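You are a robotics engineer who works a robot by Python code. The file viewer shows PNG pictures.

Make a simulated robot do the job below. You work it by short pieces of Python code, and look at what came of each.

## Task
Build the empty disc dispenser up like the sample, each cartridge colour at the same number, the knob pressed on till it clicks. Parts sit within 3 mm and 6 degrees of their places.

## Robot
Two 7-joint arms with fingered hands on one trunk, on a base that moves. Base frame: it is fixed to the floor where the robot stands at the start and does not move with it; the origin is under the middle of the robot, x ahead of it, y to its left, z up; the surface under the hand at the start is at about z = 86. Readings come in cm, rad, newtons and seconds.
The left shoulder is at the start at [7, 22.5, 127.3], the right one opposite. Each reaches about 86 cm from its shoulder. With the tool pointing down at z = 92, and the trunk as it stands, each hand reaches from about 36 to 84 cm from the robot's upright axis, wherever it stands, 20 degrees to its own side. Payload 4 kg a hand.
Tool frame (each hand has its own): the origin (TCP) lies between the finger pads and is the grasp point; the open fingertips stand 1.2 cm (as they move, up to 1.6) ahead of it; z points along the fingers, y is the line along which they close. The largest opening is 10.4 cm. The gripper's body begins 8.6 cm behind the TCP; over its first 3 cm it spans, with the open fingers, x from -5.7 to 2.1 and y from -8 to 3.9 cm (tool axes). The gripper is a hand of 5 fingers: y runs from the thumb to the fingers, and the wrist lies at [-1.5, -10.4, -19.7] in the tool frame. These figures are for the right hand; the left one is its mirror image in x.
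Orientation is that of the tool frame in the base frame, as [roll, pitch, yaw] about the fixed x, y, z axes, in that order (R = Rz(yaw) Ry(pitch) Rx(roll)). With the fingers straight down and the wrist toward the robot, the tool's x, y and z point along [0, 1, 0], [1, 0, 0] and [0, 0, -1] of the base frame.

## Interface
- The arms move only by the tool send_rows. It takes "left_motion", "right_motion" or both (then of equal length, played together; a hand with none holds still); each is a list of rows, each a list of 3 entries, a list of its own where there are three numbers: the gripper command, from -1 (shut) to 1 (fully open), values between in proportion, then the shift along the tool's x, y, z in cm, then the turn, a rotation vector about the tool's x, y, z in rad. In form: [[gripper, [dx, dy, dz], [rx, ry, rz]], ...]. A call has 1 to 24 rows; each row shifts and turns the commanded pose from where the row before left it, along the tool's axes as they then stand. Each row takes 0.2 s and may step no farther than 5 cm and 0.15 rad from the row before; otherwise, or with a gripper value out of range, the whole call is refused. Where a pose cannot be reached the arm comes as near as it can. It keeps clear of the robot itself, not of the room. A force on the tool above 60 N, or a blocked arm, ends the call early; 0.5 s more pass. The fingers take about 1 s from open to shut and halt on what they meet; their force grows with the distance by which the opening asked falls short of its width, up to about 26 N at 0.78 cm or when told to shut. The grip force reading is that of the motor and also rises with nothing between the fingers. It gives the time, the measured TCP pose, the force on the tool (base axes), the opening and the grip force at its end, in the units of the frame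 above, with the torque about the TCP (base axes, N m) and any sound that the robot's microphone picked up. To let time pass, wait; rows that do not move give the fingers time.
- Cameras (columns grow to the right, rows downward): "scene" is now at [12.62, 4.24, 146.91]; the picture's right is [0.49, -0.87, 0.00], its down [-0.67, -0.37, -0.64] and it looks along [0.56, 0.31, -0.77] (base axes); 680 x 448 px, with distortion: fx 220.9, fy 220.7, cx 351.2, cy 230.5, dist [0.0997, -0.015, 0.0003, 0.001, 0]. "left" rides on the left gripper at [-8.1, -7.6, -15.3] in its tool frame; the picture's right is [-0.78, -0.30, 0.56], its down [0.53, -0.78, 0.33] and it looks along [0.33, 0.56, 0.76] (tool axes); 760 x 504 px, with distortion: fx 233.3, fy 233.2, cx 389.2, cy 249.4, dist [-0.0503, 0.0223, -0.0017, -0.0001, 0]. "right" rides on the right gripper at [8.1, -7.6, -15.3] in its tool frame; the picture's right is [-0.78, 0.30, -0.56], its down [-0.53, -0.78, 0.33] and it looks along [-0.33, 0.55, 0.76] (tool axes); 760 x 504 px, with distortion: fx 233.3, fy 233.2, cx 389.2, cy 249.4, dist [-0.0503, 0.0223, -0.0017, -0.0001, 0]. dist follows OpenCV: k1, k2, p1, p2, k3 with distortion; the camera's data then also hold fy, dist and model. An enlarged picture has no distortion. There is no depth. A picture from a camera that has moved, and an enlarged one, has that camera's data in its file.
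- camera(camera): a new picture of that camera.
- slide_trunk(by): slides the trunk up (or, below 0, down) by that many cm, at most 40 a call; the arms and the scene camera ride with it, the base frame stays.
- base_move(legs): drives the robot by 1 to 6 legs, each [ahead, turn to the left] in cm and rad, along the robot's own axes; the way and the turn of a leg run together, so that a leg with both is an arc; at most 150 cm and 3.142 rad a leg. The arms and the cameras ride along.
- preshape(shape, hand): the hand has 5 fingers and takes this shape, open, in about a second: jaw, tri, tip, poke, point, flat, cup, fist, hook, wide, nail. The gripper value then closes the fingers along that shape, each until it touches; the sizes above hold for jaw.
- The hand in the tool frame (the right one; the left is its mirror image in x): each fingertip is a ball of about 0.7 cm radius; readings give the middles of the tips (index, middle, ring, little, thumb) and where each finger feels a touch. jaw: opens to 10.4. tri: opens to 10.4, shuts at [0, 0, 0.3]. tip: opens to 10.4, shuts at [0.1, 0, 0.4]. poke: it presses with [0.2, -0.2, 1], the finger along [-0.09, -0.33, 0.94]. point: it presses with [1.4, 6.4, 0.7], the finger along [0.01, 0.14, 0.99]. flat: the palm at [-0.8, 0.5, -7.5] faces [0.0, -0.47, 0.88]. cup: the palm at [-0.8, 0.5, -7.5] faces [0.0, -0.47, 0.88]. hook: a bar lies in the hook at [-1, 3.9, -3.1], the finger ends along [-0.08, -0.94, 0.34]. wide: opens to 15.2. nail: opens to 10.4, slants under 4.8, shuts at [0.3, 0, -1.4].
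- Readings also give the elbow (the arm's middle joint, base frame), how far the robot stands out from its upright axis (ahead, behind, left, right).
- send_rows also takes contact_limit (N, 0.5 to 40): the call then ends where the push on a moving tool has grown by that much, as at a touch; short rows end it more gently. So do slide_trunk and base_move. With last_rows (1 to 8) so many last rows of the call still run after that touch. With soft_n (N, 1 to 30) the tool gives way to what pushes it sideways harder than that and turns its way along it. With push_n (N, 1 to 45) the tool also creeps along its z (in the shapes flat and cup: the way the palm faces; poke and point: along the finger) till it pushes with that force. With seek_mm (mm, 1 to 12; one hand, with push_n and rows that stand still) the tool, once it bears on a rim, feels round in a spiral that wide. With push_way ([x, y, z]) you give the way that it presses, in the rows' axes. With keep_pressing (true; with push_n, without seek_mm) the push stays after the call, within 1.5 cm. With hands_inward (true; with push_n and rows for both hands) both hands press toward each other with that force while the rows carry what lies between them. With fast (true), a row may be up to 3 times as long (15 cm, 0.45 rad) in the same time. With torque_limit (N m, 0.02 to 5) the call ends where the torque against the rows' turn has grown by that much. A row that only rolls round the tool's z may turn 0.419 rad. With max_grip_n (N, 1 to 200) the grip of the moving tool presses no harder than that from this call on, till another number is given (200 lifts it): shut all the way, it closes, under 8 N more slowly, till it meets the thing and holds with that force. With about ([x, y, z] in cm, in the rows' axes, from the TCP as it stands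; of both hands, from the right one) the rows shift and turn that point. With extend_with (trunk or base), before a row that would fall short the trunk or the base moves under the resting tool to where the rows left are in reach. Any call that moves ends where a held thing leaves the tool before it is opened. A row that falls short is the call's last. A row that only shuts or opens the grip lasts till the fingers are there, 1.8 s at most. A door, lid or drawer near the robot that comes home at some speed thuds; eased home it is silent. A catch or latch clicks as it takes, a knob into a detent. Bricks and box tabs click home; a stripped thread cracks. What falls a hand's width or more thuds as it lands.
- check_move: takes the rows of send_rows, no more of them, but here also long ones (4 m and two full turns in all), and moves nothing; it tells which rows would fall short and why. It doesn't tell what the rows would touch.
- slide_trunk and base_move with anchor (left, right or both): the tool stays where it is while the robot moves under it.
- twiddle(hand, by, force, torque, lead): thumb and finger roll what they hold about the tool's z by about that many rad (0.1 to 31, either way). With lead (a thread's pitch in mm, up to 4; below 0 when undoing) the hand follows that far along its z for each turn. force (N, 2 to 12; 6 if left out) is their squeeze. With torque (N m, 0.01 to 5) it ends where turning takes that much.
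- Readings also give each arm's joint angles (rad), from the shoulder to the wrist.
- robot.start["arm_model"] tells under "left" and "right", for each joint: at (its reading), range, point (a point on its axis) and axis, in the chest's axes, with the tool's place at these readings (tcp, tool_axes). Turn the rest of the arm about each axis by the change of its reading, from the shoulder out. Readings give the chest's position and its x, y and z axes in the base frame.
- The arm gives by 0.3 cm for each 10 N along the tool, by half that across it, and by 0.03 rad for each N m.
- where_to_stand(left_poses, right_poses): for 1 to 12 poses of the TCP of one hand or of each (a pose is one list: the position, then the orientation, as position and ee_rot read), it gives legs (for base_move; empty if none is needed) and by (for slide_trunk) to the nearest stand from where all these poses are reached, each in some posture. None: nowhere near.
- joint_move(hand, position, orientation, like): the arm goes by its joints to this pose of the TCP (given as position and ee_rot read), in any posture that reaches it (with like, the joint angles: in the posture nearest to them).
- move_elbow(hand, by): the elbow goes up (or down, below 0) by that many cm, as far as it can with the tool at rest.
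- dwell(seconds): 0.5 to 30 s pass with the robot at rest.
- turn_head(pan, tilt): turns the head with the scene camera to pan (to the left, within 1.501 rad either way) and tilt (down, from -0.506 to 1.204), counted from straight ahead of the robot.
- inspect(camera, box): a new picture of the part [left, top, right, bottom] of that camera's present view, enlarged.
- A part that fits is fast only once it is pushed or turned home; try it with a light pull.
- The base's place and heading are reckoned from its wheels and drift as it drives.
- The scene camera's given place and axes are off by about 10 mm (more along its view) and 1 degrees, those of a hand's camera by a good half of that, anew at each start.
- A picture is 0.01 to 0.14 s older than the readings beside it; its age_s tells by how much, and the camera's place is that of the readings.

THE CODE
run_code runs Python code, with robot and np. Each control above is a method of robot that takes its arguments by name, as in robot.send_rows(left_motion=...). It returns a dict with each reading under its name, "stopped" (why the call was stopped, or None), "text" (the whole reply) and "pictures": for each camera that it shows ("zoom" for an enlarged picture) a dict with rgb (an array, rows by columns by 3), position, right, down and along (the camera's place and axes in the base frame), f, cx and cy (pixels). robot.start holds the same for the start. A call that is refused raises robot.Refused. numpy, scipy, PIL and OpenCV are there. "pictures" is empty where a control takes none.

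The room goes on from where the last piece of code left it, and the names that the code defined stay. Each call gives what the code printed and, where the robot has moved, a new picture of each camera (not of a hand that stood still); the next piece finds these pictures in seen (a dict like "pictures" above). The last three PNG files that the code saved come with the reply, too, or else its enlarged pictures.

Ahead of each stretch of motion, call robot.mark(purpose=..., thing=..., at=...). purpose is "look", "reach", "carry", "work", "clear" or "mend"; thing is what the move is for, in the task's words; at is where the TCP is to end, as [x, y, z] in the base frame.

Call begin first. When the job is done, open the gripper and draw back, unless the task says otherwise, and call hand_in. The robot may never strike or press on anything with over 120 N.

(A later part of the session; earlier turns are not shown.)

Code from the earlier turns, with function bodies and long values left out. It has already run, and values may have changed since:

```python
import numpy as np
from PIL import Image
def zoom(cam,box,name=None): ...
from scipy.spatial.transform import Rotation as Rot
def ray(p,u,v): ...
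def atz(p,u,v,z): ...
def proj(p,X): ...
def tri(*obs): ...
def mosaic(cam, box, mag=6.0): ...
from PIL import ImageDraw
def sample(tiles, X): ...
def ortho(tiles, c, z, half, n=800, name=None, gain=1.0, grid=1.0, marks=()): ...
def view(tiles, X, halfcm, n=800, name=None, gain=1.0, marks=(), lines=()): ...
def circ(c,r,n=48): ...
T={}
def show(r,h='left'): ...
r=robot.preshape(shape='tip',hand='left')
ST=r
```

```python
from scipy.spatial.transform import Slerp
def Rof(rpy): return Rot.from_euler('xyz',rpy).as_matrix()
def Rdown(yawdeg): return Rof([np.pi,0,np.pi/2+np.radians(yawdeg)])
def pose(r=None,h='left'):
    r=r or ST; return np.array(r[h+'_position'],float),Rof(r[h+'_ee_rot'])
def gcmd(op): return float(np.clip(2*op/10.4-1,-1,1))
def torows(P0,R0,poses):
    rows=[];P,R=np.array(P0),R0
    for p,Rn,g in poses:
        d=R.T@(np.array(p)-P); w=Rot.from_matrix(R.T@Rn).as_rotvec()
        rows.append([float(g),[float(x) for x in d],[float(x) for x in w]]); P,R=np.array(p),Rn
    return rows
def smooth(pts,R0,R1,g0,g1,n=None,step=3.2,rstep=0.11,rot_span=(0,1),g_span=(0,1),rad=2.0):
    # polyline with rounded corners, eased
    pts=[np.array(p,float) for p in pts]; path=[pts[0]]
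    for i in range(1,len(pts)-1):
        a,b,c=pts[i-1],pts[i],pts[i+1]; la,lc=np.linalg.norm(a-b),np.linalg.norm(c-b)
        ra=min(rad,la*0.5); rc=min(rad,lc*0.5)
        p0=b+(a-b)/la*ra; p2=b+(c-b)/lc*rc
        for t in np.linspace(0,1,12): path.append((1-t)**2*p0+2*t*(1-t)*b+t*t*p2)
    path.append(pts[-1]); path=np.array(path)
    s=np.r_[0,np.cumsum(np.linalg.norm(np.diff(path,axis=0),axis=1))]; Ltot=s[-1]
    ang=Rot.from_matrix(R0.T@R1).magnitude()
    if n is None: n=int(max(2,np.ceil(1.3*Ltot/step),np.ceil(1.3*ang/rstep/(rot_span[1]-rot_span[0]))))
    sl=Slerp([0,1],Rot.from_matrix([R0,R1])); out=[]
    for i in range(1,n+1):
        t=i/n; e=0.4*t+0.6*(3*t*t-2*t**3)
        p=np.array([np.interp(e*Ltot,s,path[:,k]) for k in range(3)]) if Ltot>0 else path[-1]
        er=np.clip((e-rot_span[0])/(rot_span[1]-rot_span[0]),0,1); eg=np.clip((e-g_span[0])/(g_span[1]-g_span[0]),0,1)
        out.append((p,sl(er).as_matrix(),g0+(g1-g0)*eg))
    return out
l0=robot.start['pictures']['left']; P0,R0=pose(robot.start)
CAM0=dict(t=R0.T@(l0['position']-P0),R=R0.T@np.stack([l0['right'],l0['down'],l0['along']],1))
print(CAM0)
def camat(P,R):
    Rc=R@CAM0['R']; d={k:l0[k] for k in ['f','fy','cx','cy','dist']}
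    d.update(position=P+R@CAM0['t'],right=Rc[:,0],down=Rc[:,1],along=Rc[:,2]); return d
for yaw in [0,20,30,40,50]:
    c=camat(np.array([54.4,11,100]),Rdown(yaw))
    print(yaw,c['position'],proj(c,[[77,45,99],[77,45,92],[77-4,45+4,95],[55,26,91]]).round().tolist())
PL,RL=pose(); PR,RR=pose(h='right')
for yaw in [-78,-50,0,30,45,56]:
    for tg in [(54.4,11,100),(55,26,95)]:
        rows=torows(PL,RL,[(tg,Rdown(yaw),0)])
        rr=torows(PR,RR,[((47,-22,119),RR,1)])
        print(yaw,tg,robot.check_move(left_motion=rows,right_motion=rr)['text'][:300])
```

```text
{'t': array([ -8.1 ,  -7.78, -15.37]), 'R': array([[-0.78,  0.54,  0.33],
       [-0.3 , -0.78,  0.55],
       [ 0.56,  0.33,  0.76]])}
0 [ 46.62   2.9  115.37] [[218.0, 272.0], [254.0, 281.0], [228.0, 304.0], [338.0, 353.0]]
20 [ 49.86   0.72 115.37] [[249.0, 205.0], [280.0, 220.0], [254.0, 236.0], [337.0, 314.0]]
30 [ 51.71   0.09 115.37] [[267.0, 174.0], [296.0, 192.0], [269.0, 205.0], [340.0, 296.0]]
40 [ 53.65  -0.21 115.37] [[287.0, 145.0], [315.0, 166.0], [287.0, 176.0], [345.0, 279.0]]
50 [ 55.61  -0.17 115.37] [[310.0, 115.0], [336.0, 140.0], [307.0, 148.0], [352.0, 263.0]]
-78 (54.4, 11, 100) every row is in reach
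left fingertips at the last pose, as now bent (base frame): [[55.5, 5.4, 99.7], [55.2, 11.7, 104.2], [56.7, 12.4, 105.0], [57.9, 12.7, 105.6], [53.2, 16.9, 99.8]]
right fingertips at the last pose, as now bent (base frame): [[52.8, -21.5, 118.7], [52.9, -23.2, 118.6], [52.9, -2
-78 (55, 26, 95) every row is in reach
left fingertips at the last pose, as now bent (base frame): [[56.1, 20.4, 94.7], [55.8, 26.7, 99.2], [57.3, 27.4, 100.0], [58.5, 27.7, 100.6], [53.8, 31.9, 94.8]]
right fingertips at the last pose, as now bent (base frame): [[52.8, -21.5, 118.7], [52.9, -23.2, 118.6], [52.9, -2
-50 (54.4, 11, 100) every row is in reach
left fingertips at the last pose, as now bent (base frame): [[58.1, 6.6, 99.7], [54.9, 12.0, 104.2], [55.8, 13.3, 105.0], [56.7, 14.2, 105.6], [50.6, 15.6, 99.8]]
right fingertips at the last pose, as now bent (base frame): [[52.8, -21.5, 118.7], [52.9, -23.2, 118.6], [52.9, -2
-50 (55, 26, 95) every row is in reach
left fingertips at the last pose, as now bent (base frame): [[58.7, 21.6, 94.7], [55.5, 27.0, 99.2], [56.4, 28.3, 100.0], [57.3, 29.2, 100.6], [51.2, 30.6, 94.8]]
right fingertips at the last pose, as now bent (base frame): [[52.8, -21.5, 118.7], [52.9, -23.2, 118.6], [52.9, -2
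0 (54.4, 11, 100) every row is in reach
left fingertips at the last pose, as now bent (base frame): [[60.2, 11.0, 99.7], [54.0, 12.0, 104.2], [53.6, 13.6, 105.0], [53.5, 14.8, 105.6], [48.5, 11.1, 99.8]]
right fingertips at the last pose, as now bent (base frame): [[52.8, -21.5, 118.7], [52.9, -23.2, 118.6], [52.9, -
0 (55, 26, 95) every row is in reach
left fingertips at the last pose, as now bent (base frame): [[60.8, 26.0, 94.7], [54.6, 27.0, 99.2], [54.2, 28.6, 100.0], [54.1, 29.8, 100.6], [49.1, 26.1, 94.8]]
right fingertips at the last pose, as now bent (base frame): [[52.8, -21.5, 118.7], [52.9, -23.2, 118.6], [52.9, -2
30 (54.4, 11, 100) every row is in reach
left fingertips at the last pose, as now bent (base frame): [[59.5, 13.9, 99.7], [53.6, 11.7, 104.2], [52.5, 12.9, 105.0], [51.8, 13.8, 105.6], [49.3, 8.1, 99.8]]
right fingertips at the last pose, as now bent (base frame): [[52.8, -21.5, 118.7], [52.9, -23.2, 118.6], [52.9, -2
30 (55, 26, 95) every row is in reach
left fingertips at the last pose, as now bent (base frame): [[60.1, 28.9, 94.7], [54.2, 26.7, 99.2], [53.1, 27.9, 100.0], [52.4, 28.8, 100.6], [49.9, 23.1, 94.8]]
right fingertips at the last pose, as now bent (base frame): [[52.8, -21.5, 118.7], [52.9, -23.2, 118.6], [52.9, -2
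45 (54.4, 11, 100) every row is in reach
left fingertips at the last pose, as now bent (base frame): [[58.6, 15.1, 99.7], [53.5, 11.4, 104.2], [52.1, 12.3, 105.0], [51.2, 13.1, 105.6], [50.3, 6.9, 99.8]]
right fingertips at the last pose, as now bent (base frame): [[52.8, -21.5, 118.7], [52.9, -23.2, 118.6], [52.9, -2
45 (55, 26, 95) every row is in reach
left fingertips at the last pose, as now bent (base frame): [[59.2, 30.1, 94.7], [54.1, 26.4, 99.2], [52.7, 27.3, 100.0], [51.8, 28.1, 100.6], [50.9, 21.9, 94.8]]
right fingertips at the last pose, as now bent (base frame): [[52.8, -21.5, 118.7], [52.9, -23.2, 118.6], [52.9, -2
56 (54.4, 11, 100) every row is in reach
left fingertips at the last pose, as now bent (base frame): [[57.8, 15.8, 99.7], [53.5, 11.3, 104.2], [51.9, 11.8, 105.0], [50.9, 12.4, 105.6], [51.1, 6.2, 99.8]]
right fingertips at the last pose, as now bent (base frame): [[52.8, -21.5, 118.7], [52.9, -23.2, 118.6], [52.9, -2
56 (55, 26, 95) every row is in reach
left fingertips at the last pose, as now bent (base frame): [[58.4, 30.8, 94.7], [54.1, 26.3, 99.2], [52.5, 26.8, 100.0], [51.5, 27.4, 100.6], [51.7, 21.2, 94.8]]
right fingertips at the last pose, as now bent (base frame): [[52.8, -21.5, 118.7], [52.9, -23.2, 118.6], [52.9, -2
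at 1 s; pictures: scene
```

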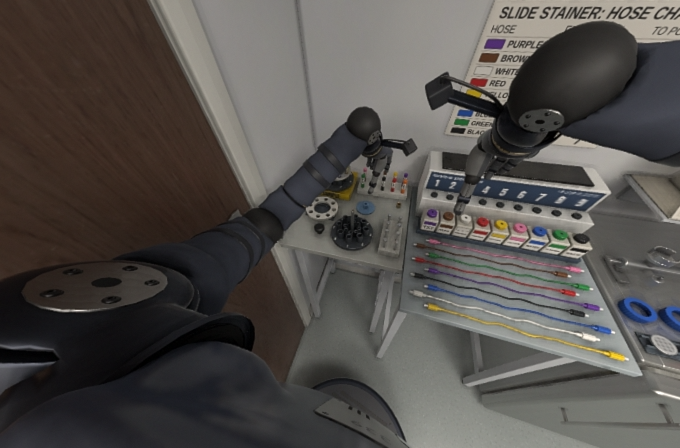

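```python
LOG=[]
def send(**kw):
    global ST
    r=robot.send_rows(**kw); ST=r; LOG.append({k:v for k,v in r.items() if k!='pictures'}); show(r)
    for line in r['text'].split('\n'):
        if any(w in line for w in ['sound','touch','click','thud','short','stopp','sank','felt']): print('  >',line)
    return r
PL,RL=pose(); PR,RR=pose(h='right')
tg=np.array([54.4,11,99.5])
n=14
lp=[(PL,RL,1.0)]*2+smooth([PL,(58,14.5,103.5),tg],RL,Rdown(45),1,gcmd(2.6),n=n-2,rad=5)
rp=smooth([PR,(46,-24,119.3)],RR,RR,1,1,n=n-4); rp+= [rp[-1]]*4
lr,rr=torows(PL,RL,lp),torows(PR,RR,rp)
print(robot.check_move(left_motion=lr,right_motion=rr)['text'][:200])
robot.mark(purpose='reach',thing='pin',at=tg.tolist())
r=send(left_motion=lr,right_motion=rr)
print(r['text'])
CMD=[tg,Rdown(45),gcmd(2.6)]
```

```text
every row is in reach
left fingertips at the last pose, as now bent (base frame): [[58.6, 15.1, 99.2], [53.5, 11.4, 103.7], [52.1, 12.3, 104.5], [51.2, 13.1, 105.1], [50.2, 6.9, 99.3]]
right fingertip
t 4.2 stop None pos [54.58, 11.14, 99.56] rot [3.138, 0.0, 2.357] F [-0.4, 0.0, 0.1] Tq [-0.01, -0.01, 0.01] open 2.56 ff 0.1
time_s: 4.2
left_position: [54.58, 11.14, 99.56]
left_ee_rot: [3.138, 0.0, 2.357]
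left_wrist_force: [-0.4, 0.0, 0.1]
left_wrist_torque: [-0.01, -0.01, 0.01]
left_opening: 2.56
left_finger_force: 0.1
left_shape: tip
left_fingertips: [[-0.14, 1.41, 0.32], [0.97, -0.38, -4.7], [2.5, -0.69, -5.59], [3.48, -0.78, -6.29], [-0.13, -1.62, 0.21]]
left_joint angles: [1.107, 0.396, -1.257, 1.773, 0.536, -2.016, 1.848]
left_elbow: [35.09, 33.75, 114.07]
right_position: [46.08, -24.11, 119.17]
right_ee_rot: [-3.141, 0.002, 1.57]
right_wrist_force: [0.2, -0.1, -0.3]
right_wrist_torque: [-0.01, 0.0, 0.01]
right_opening: 10.4
right_finger_force: 0.0
right_shape: jaw
right_fingertips: [[0.63, 5.85, 0.32], [-1.14, 5.85, 0.39], [-2.81, 5.91, 0.04], [-4.27, 5.7, -1.79], [0.01, -5.83, 0.16]]
right_joint angles: [1.843, 1.168, -1.443, 2.255, -1.819, 1.496, -2.054]
right_elbow: [20.96, -52.21, 131.51]
left joints allow a turn about the tool's z of: [4.538, -1.047]
right joints allow a turn about the tool's z of: [5.411, -0.698]
trunk travel left (down, up): [-76.8, 17.2]
robot x, y, heading: [0.04, -0.47, -0.002]
stands out: [58.7, 27.0, 40.2, 58.8]
chest position: [-0.02, 0.02, 127.51]
chest axes: [[1.0, 0.0001, -0.0003], [-0.0001, 1.0, 0.0], [0.0003, 0.0, 1.0]]
head pan, tilt: [0.51, 0.871]
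at 4 s; pictures: scene, right, left
```

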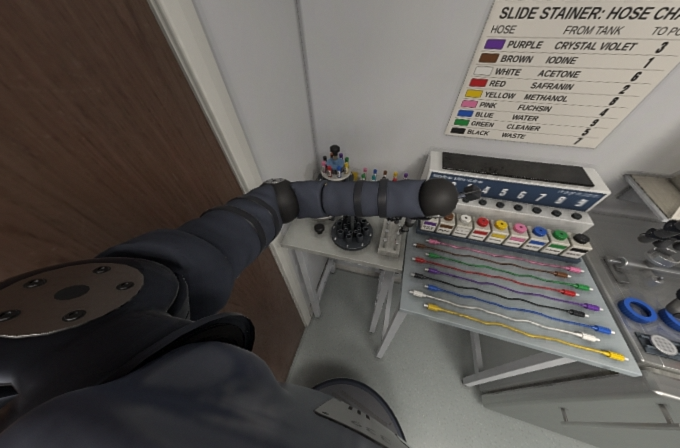

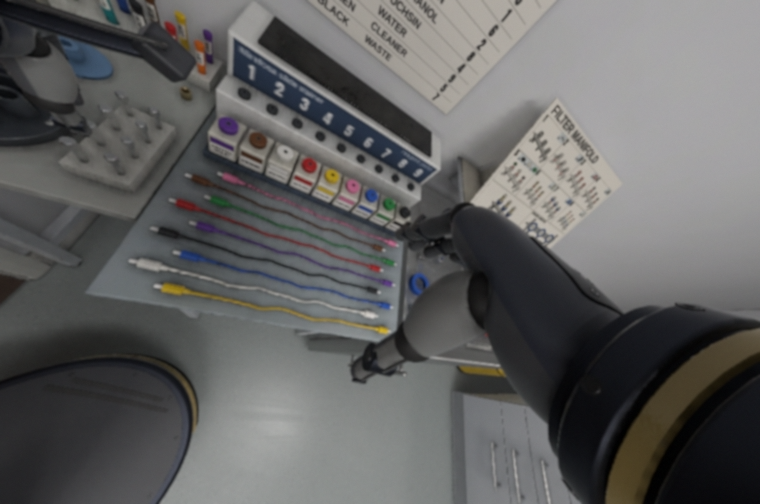

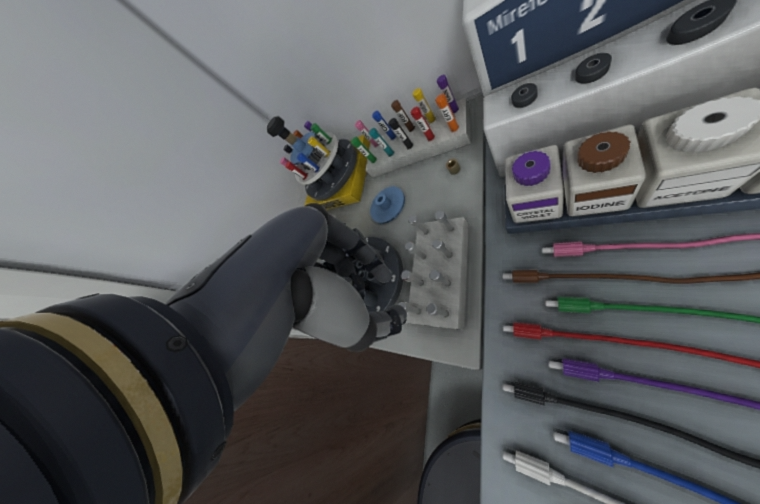

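```python
POSE={'l0':pose(robot.start),'l1':pose()}
T['l1']=mosaic('left',[255,65,480,345])
T['s1']=mosaic('scene',[285,135,420,270])
T['r1']=mosaic('right',[0,0,230,200],3.0)
view(T['s1'],(77,45,95),9,name='a.png',gain=1.3)
view(T['l1'],(77,45,94),10,name='b.png',gain=1.3,n=900)
view(T['l1'],(58,14,92),9,name='c.png',gain=1.3);
```

```text
at 4 s; pictures: a.png, b.png, c.png
```

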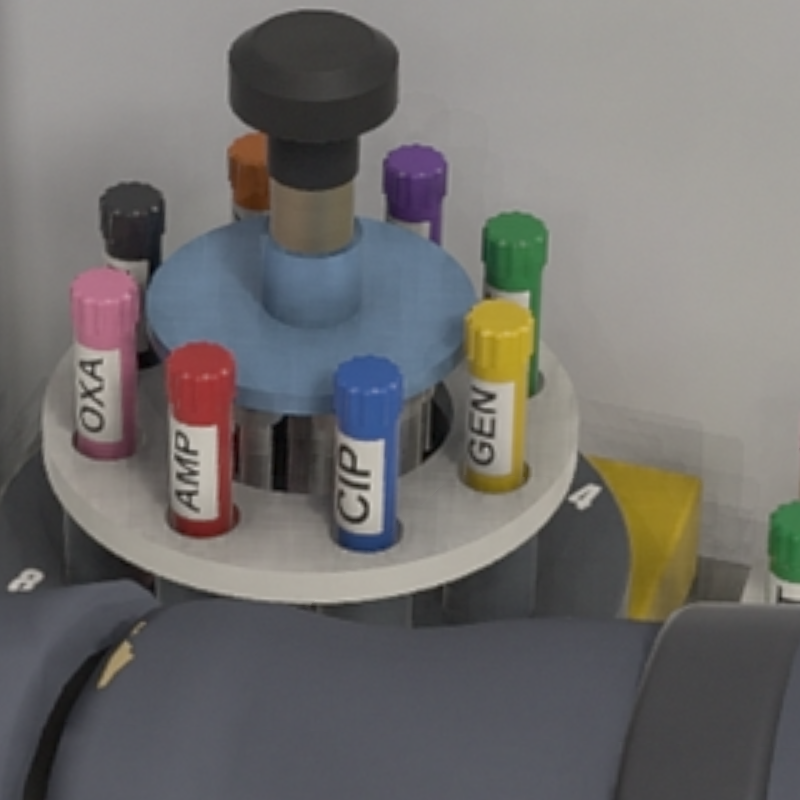

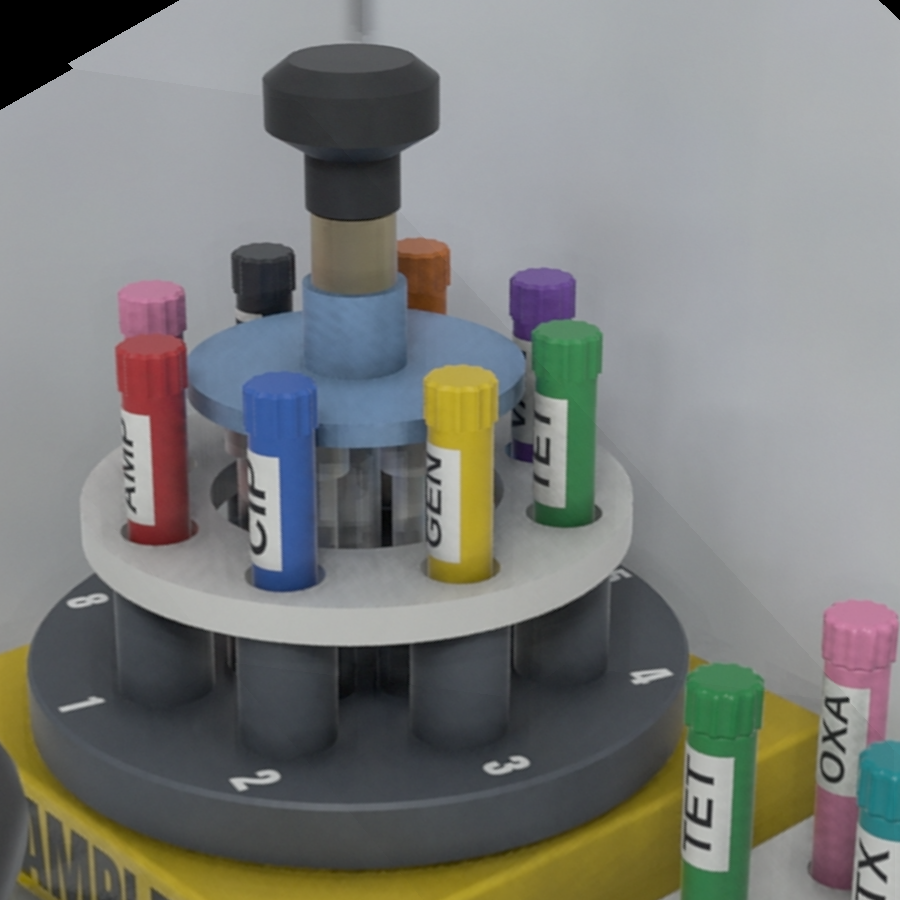

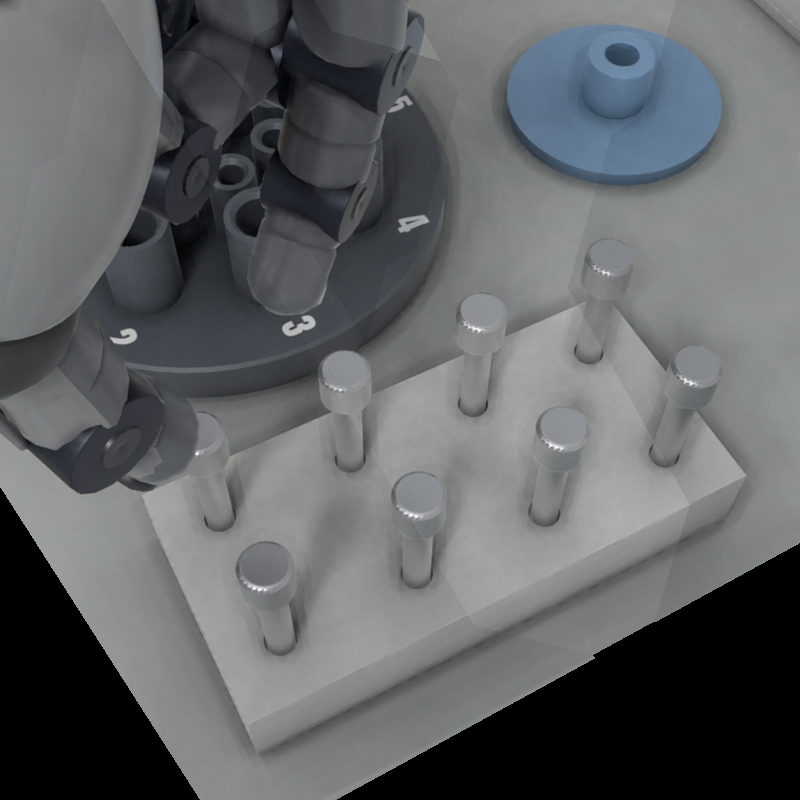

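```python
def camtool(t,PR_):
    P,R=PR_; return R.T@(t['position']-P), Rot.from_matrix(CAM0['R'].T@R.T@np.stack([t['right'],t['down'],t['along']],1)).as_rotvec()*1000
print(camtool(T['l0'][0],POSE['l0']),camtool(T['l1'][0],POSE['l1']))
print(T['s0'][0]['position'],T['s1'][0]['position'],T['s0'][0]['along']*100,T['s1'][0]['along']*100)
ortho(T['l1'],(59,13),92.5,8,name='a.png',gain=1.0)
ortho(T['l1'],(76,26),93,12,name='b.png',gain=1.0,n=960)
ortho(T['l0'],(76,26),93,12,name='c.png',gain=1.0,n=960);
```

```text
(array([ -8.1 ,  -7.78, -15.37]), array([ 0., -0., -0.])) (array([ -8.03,  -7.78, -15.16]), array([ 1.97,  1.98, -1.61]))
[ 12.62   4.24 146.91] [ 12.62   4.22 146.96] [ 56.25  31.38 -76.5 ] [ 56.24  31.39 -76.5 ]
at 4 s; pictures: a.png, b.png, c.png
```

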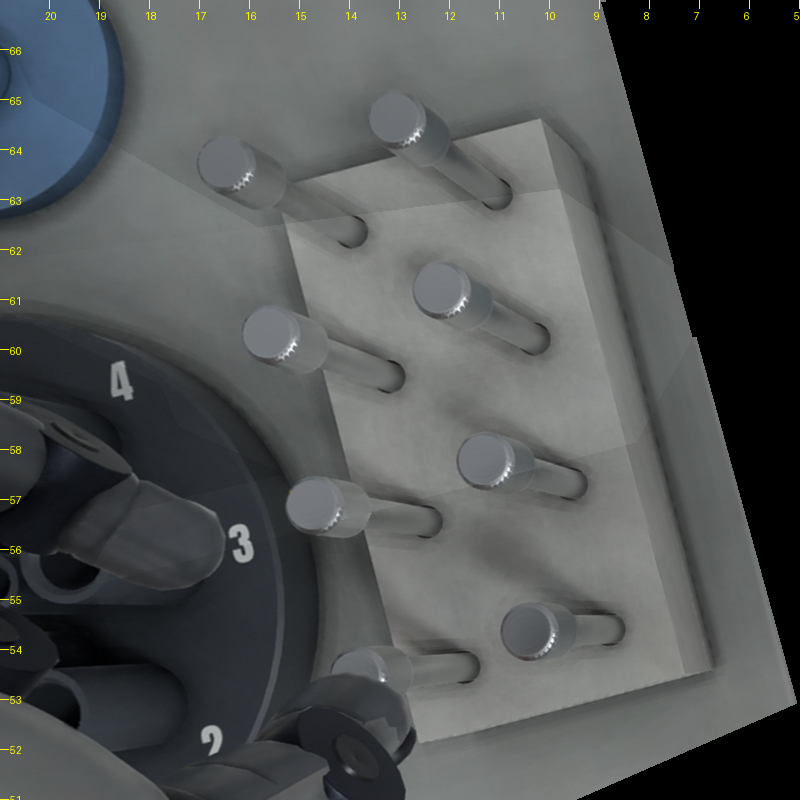

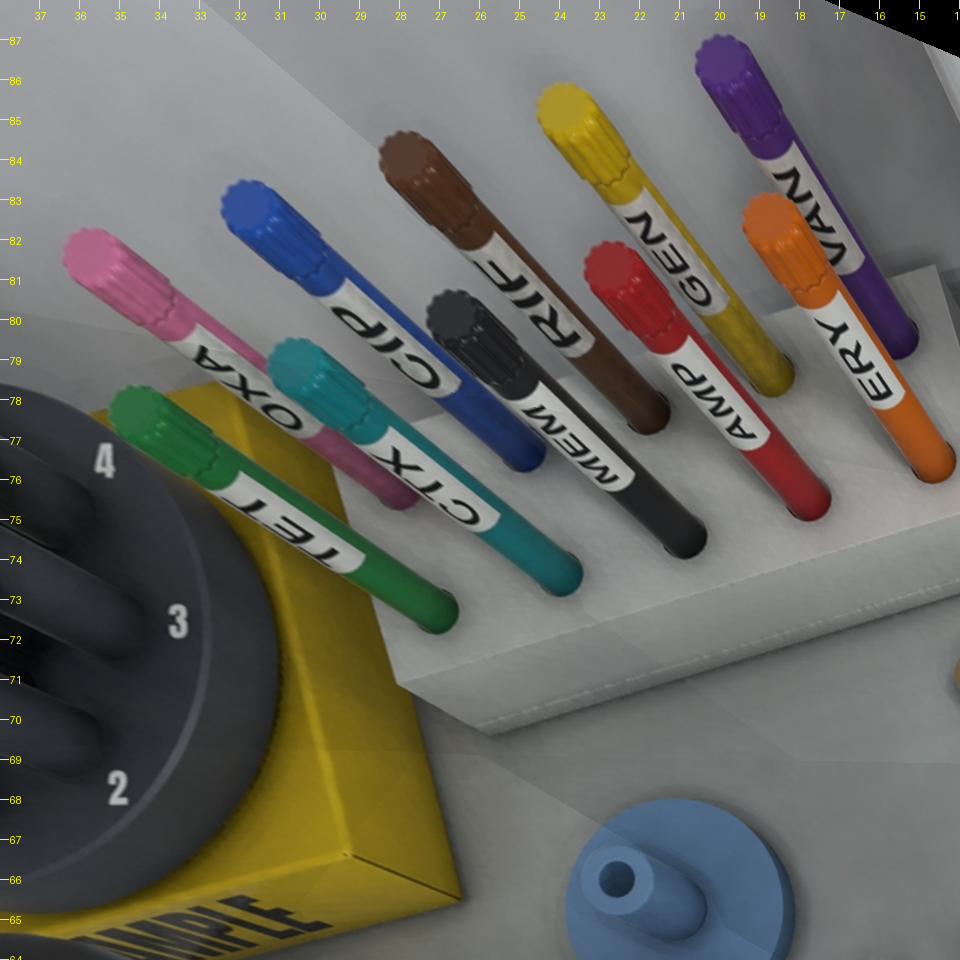

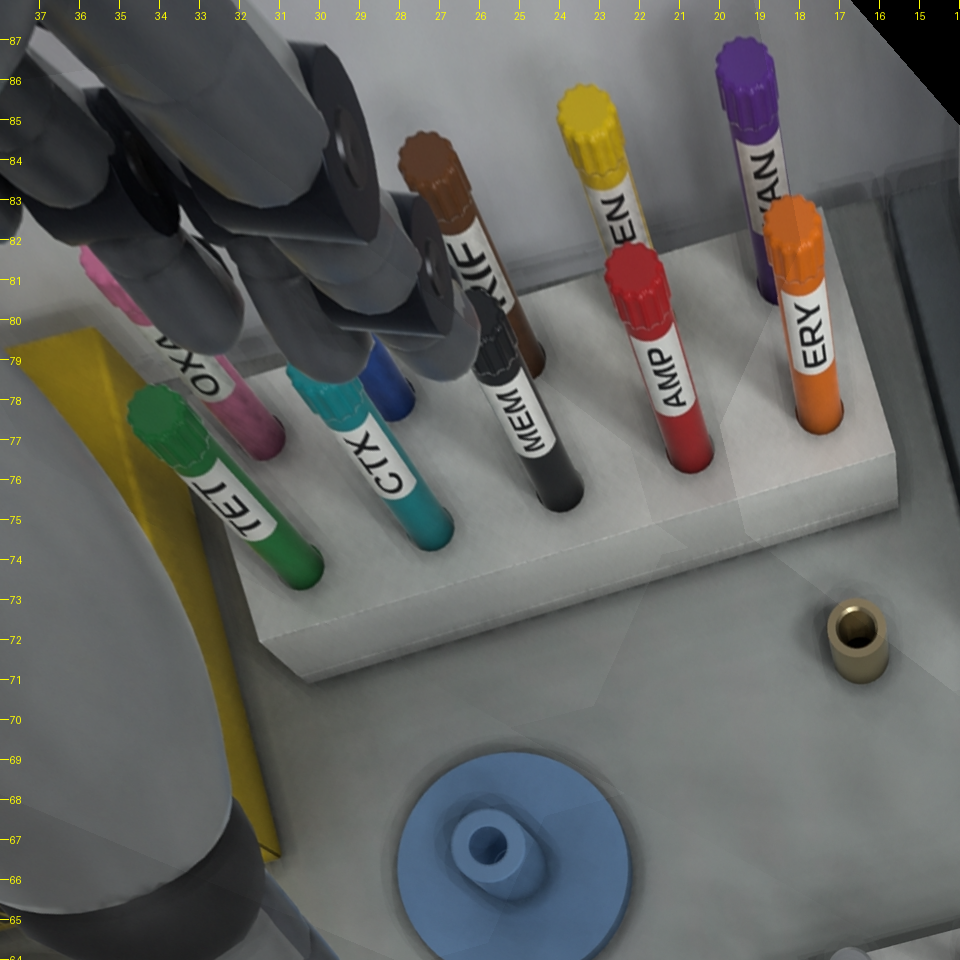

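```python
from scipy.optimize import minimize, least_squares
from scipy.ndimage import gaussian_filter, map_coordinates
def patch(tiles,c,z,half,n):
    s=np.linspace(half,-half,n); Xg,Yg=np.meshgrid(c[0]+s,c[1]+s,indexing='ij')
    X=np.stack([Xg.ravel(),Yg.ravel(),np.full(n*n,z)],1)
    # single best tile if it covers all
    cs=X[[0,n-1,-n,-1]]; bt=None;bm=0
    for t in tiles:
        uv=proj(t,cs);H,W=t['rgb'].shape[:2]; m=min(uv.min(),W-1-uv[:,0].max(),H-1-uv[:,1].max())
        if m>bm: bm=m;bt=t
    return sample([bt] if bt is not None else tiles,X).reshape(n,n,3)
def fitc(tiles,c,z,r,search=0.15,dr=0.06,arc=None,sig=1.2):
    half=r*1.35+search+0.1; n=160; k=(n-1)/(2*half)
    im=patch(tiles,c,z,half,n); g=np.sqrt(im+4)
    gy=[gaussian_filter(g[:,:,i],sig,order=(1,0)) for i in range(3)]; gx=[gaussian_filter(g[:,:,i],sig,order=(0,1)) for i in range(3)]
    a=np.linspace(0,2*np.pi,72,endpoint=False) if arc is None else np.radians(np.linspace(arc[0],arc[1],60))
    def sc(q):
        x=q[0]+q[2]*np.cos(a); y=q[1]+q[2]*np.sin(a); rows=(half-x)*k; cols=(half-y)*k
        v=sum((map_coordinates(gy[i],[rows,cols],order=1)*np.cos(a)+map_coordinates(gx[i],[rows,cols],order=1)*np.sin(a))**2 for i in range(3))
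        return -np.mean(v**0.25)
    st=max(0.02,1.5/k)
    G=[(x,y,rr) for x in np.arange(-search,search+1e-6,st) for y in np.arange(-search,search+1e-6,st) for rr in np.linspace(r-dr,r+dr,3 if dr>0 else 1)]
    q=min(G,key=sc); res=minimize(lambda p:sc([p[0],p[1],np.clip(p[2],r-dr-.01,r+dr+.01)]),q,method='Nelder-Mead',options=dict(xatol=1e-3,initial_simplex=np.array(q)+np.vstack([np.zeros(3),0.015*np.eye(3)])))
    q=res.x; q[2]=np.clip(q[2],r-dr-.01,r+dr+.01)
    I=Image.fromarray((255*(im/255)**0.7).clip(0,255).astype(np.uint8)); d=ImageDraw.Draw(I)
    for t in np.linspace(0,2*np.pi,24,endpoint=False):
        u,v=(half-q[1]-q[2]*np.sin(t))*k,(half-q[0]-q[2]*np.cos(t))*k; d.point((u,v),fill='red'); d.point((u+1,v),fill='red')
    return np.array([c[0]+q[0],c[1]+q[1],z]),q[2],I
def sheet(items,name,cols=6):
    rows=(len(items)+cols-1)//cols; S_=Image.new('RGB',(cols*160,rows*160))
    for i,(lab,I) in enumerate(items):
        I=I.copy(); ImageDraw.Draw(I).text((2,2),lab,fill='yellow'); S_.paste(I,((i%cols)*160,(i//cols)*160))
    S_.save(name)
def o2w(u,v,c,z,half,n): k=(n-1)/(2*half); return np.array([c[0]+half-v/k,c[1]+half-u/k,z])
OBS={}  # (view,feature)->point on ray
items=[]
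pk={'l0':dict(pL4=(211,154),pR4=(383,111),pL3=(255,327),pR3=(428,283),pL2=(300,501),pR2=(474,457),pL1=(347,675),pR1=(520,631)),
    'l1':dict(pL4=(223,162),pR4=(395,119),pL3=(269,333),pR3=(440,289),pL2=(312,504),pR2=(484,460),pR1=(528,631))}
for v in pk:
    for f,(a,b) in pk[v].items():
        X,r,I=fitc(T[v],o2w(a,b,(59,13),92.5,8,800),92.5,0.45,search=0.08,dr=0.02); OBS[v,f]=X; items.append((f'{v} {f} {r:.2f}',I))
for v,d in {'l0':dict(kFL=(149,156),kFR=(424,85),kNR=(573,661),kNL=(298,733)),'l1':dict(kFR=(541,119),kNR=(683,675))}.items():
    for f,(a,b) in d.items(): OBS[v,f]=o2w(a,b,(59,13),92.5,8,800)
pk={'l0':dict(green=(157,411),brown=(427,160),yellow=(586,114),purple=(745,66),red=(635,271),orange=(793,224)),
    'l1':dict(green=(137,414),teal=(297,367),black=(454,318),pink=(92,256),blue=(250,208),brown=(407,160),yellow=(567,112),purple=(724,64),red=(613,270),orange=(772,222))}
for v in pk:
    for f,(a,b) in pk[v].items():
        X,r,I=fitc(T[v],o2w(a,b,(76,26),93,12,960),93,0.68,search=0.08,dr=0.02); OBS[v,f]=X; items.append((f'{v} {f} {r:.2f}',I))
for v,f,a,b,r0 in [('l0','hub',488,845,0.47),('l1','hub',617,879,0.43),('l0','brass',857,628,0.72)]:
    X,r,I=fitc(T[v],o2w(a,b,(76,26),93,12,960),93,r0,search=0.08,dr=0.04); OBS[v,f]=X; items.append((f'{v} {f} {r:.2f}',I))
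sheet(items,'a.png')
ortho(T['l1'],(62,22),87,14,name='b.png',gain=1.3,n=1000)
ortho(T['l0'],(62,22),87,14,name='c.png',gain=1.3,n=1000);
```

```text
at 4 s; pictures: a.png, b.png, c.png
```

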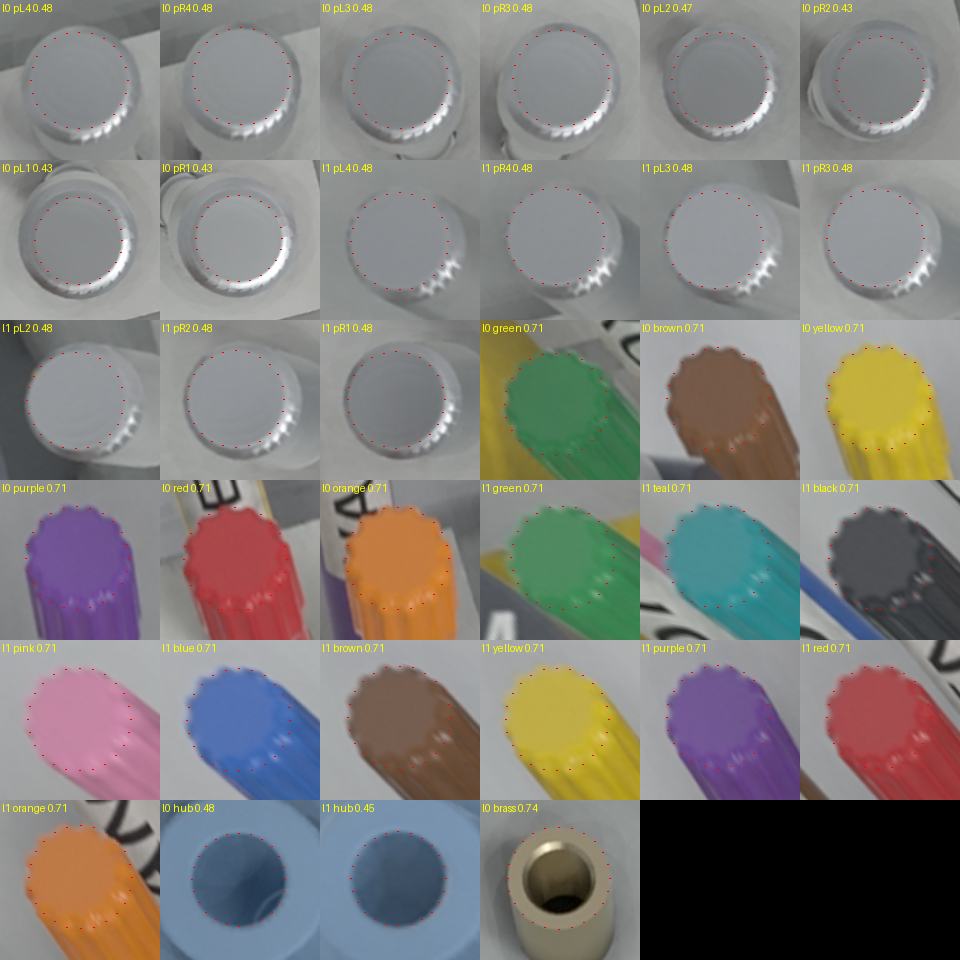

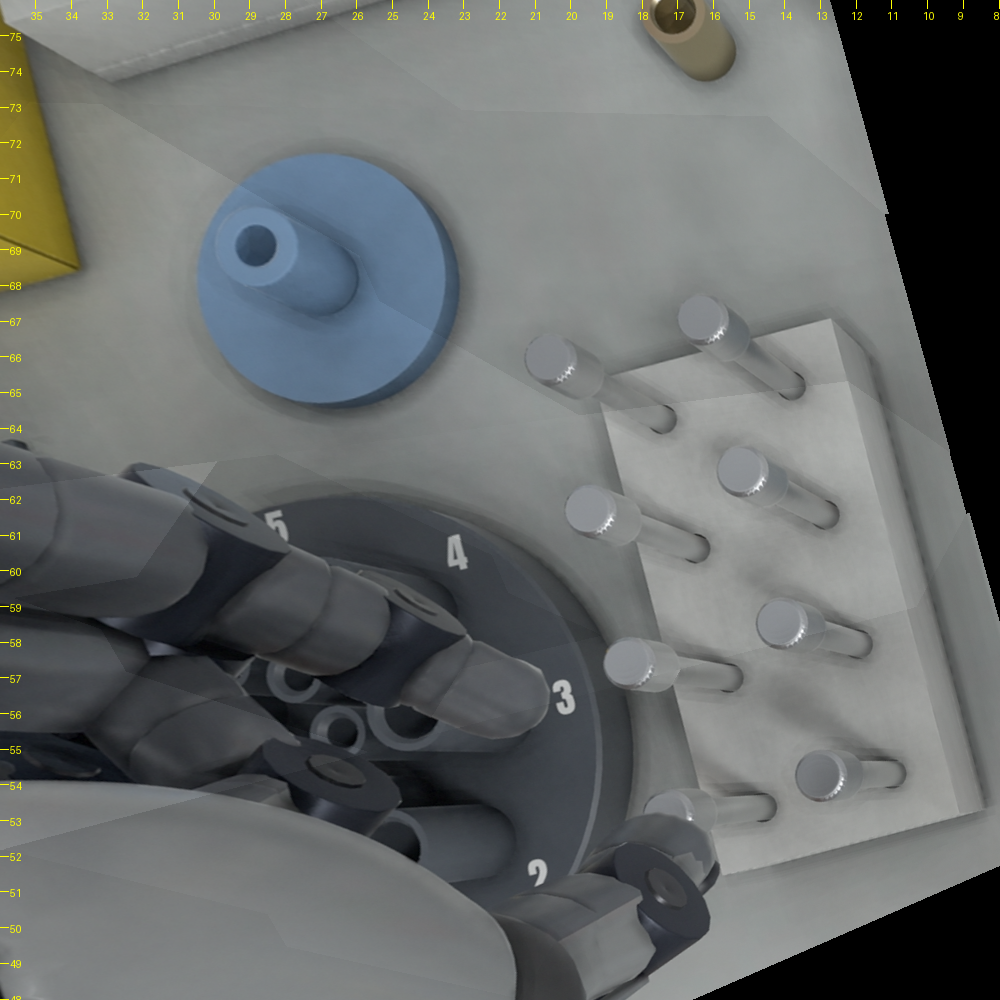

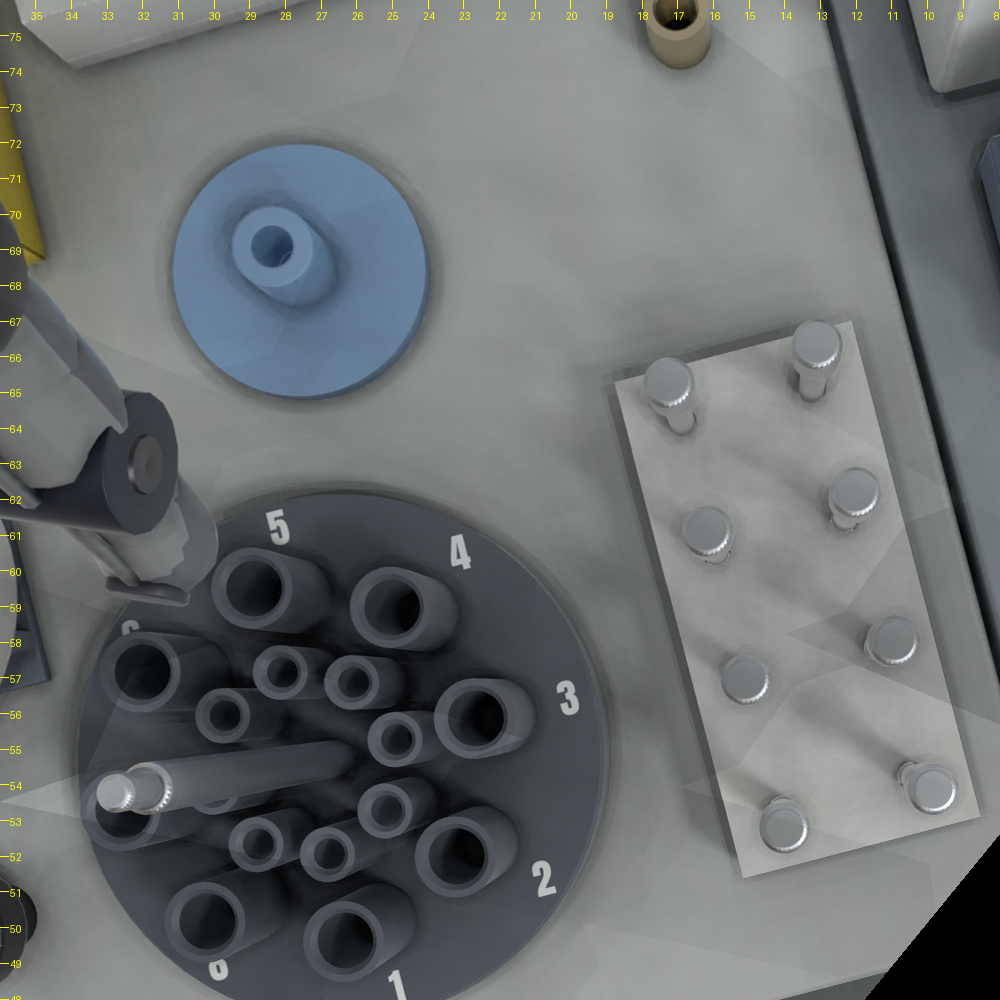

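```python
items=[]
# sockets in l0 and s0 from the first top views (c=(55,26), z=90.5, half 8, n 800)
pk={'l0':dict(o1=(446,628),o2=(584,524),o3=(608,351),o4=(504,212),o5=(331,189),o6=(192,292),o8=(273,605),
              i1=(425,521),i2=(497,467),i3=(510,377),i4=(455,305),i5=(367,294),i6=(295,347),i8=(336,508)),
    's0':dict(o1=(352,567),o2=(495,460),o3=(517,286),o4=(407,143),o6=(88,224),o7=(66,400),o8=(175,541),
              i1=(332,476),i2=(406,420),i3=(417,330),i4=(361,255),i6=(194,297),i7=(184,388),i8=(240,463))}
for v in pk:
    for f,(a,b) in pk[v].items():
        X,r,I=fitc(T[v],o2w(a,b,(55,26),90.5,8,800),90.5,1.0 if f[0]=='o' else 0.69,search=0.06,dr=0.03); OBS[v,f]=X; items.append((f'{v} {f} {r:.2f}',I))
sheet(items,'a.png',cols=7)
for v,d in {'l0':dict(n3=(568,698),n4=(460,552),n2=(543,878),n5=(279,527)),'l1':dict(n3=(564,697),n4=(457,552))}.items():
    for f,(a,b) in d.items(): OBS[v,f]=o2w(a,b,(62,22),87,14,1000)
for f,(a,b) in dict(n3=(650,368),n4=(505,174),n2=(621,608),n1=(429,751),n8=(185,718)).items(): OBS['s0',f]=o2w(a,b,(55,26),90.5,8,800)
OBS['l0','n1']=o2w(513,687,(55,26),90.5,8,800)
OBS['l0','shaft']=o2w(157,443,(55,26),90.5,8,800)
ortho(T['s0'],(64,22),92.5,14,name='b.png',gain=1.3,n=1000)
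ortho(T['s1'],(82,28),93,12,name='c.png',gain=1.3,n=960);
```

```text
at 4 s; pictures: a.png, b.png, c.png
```

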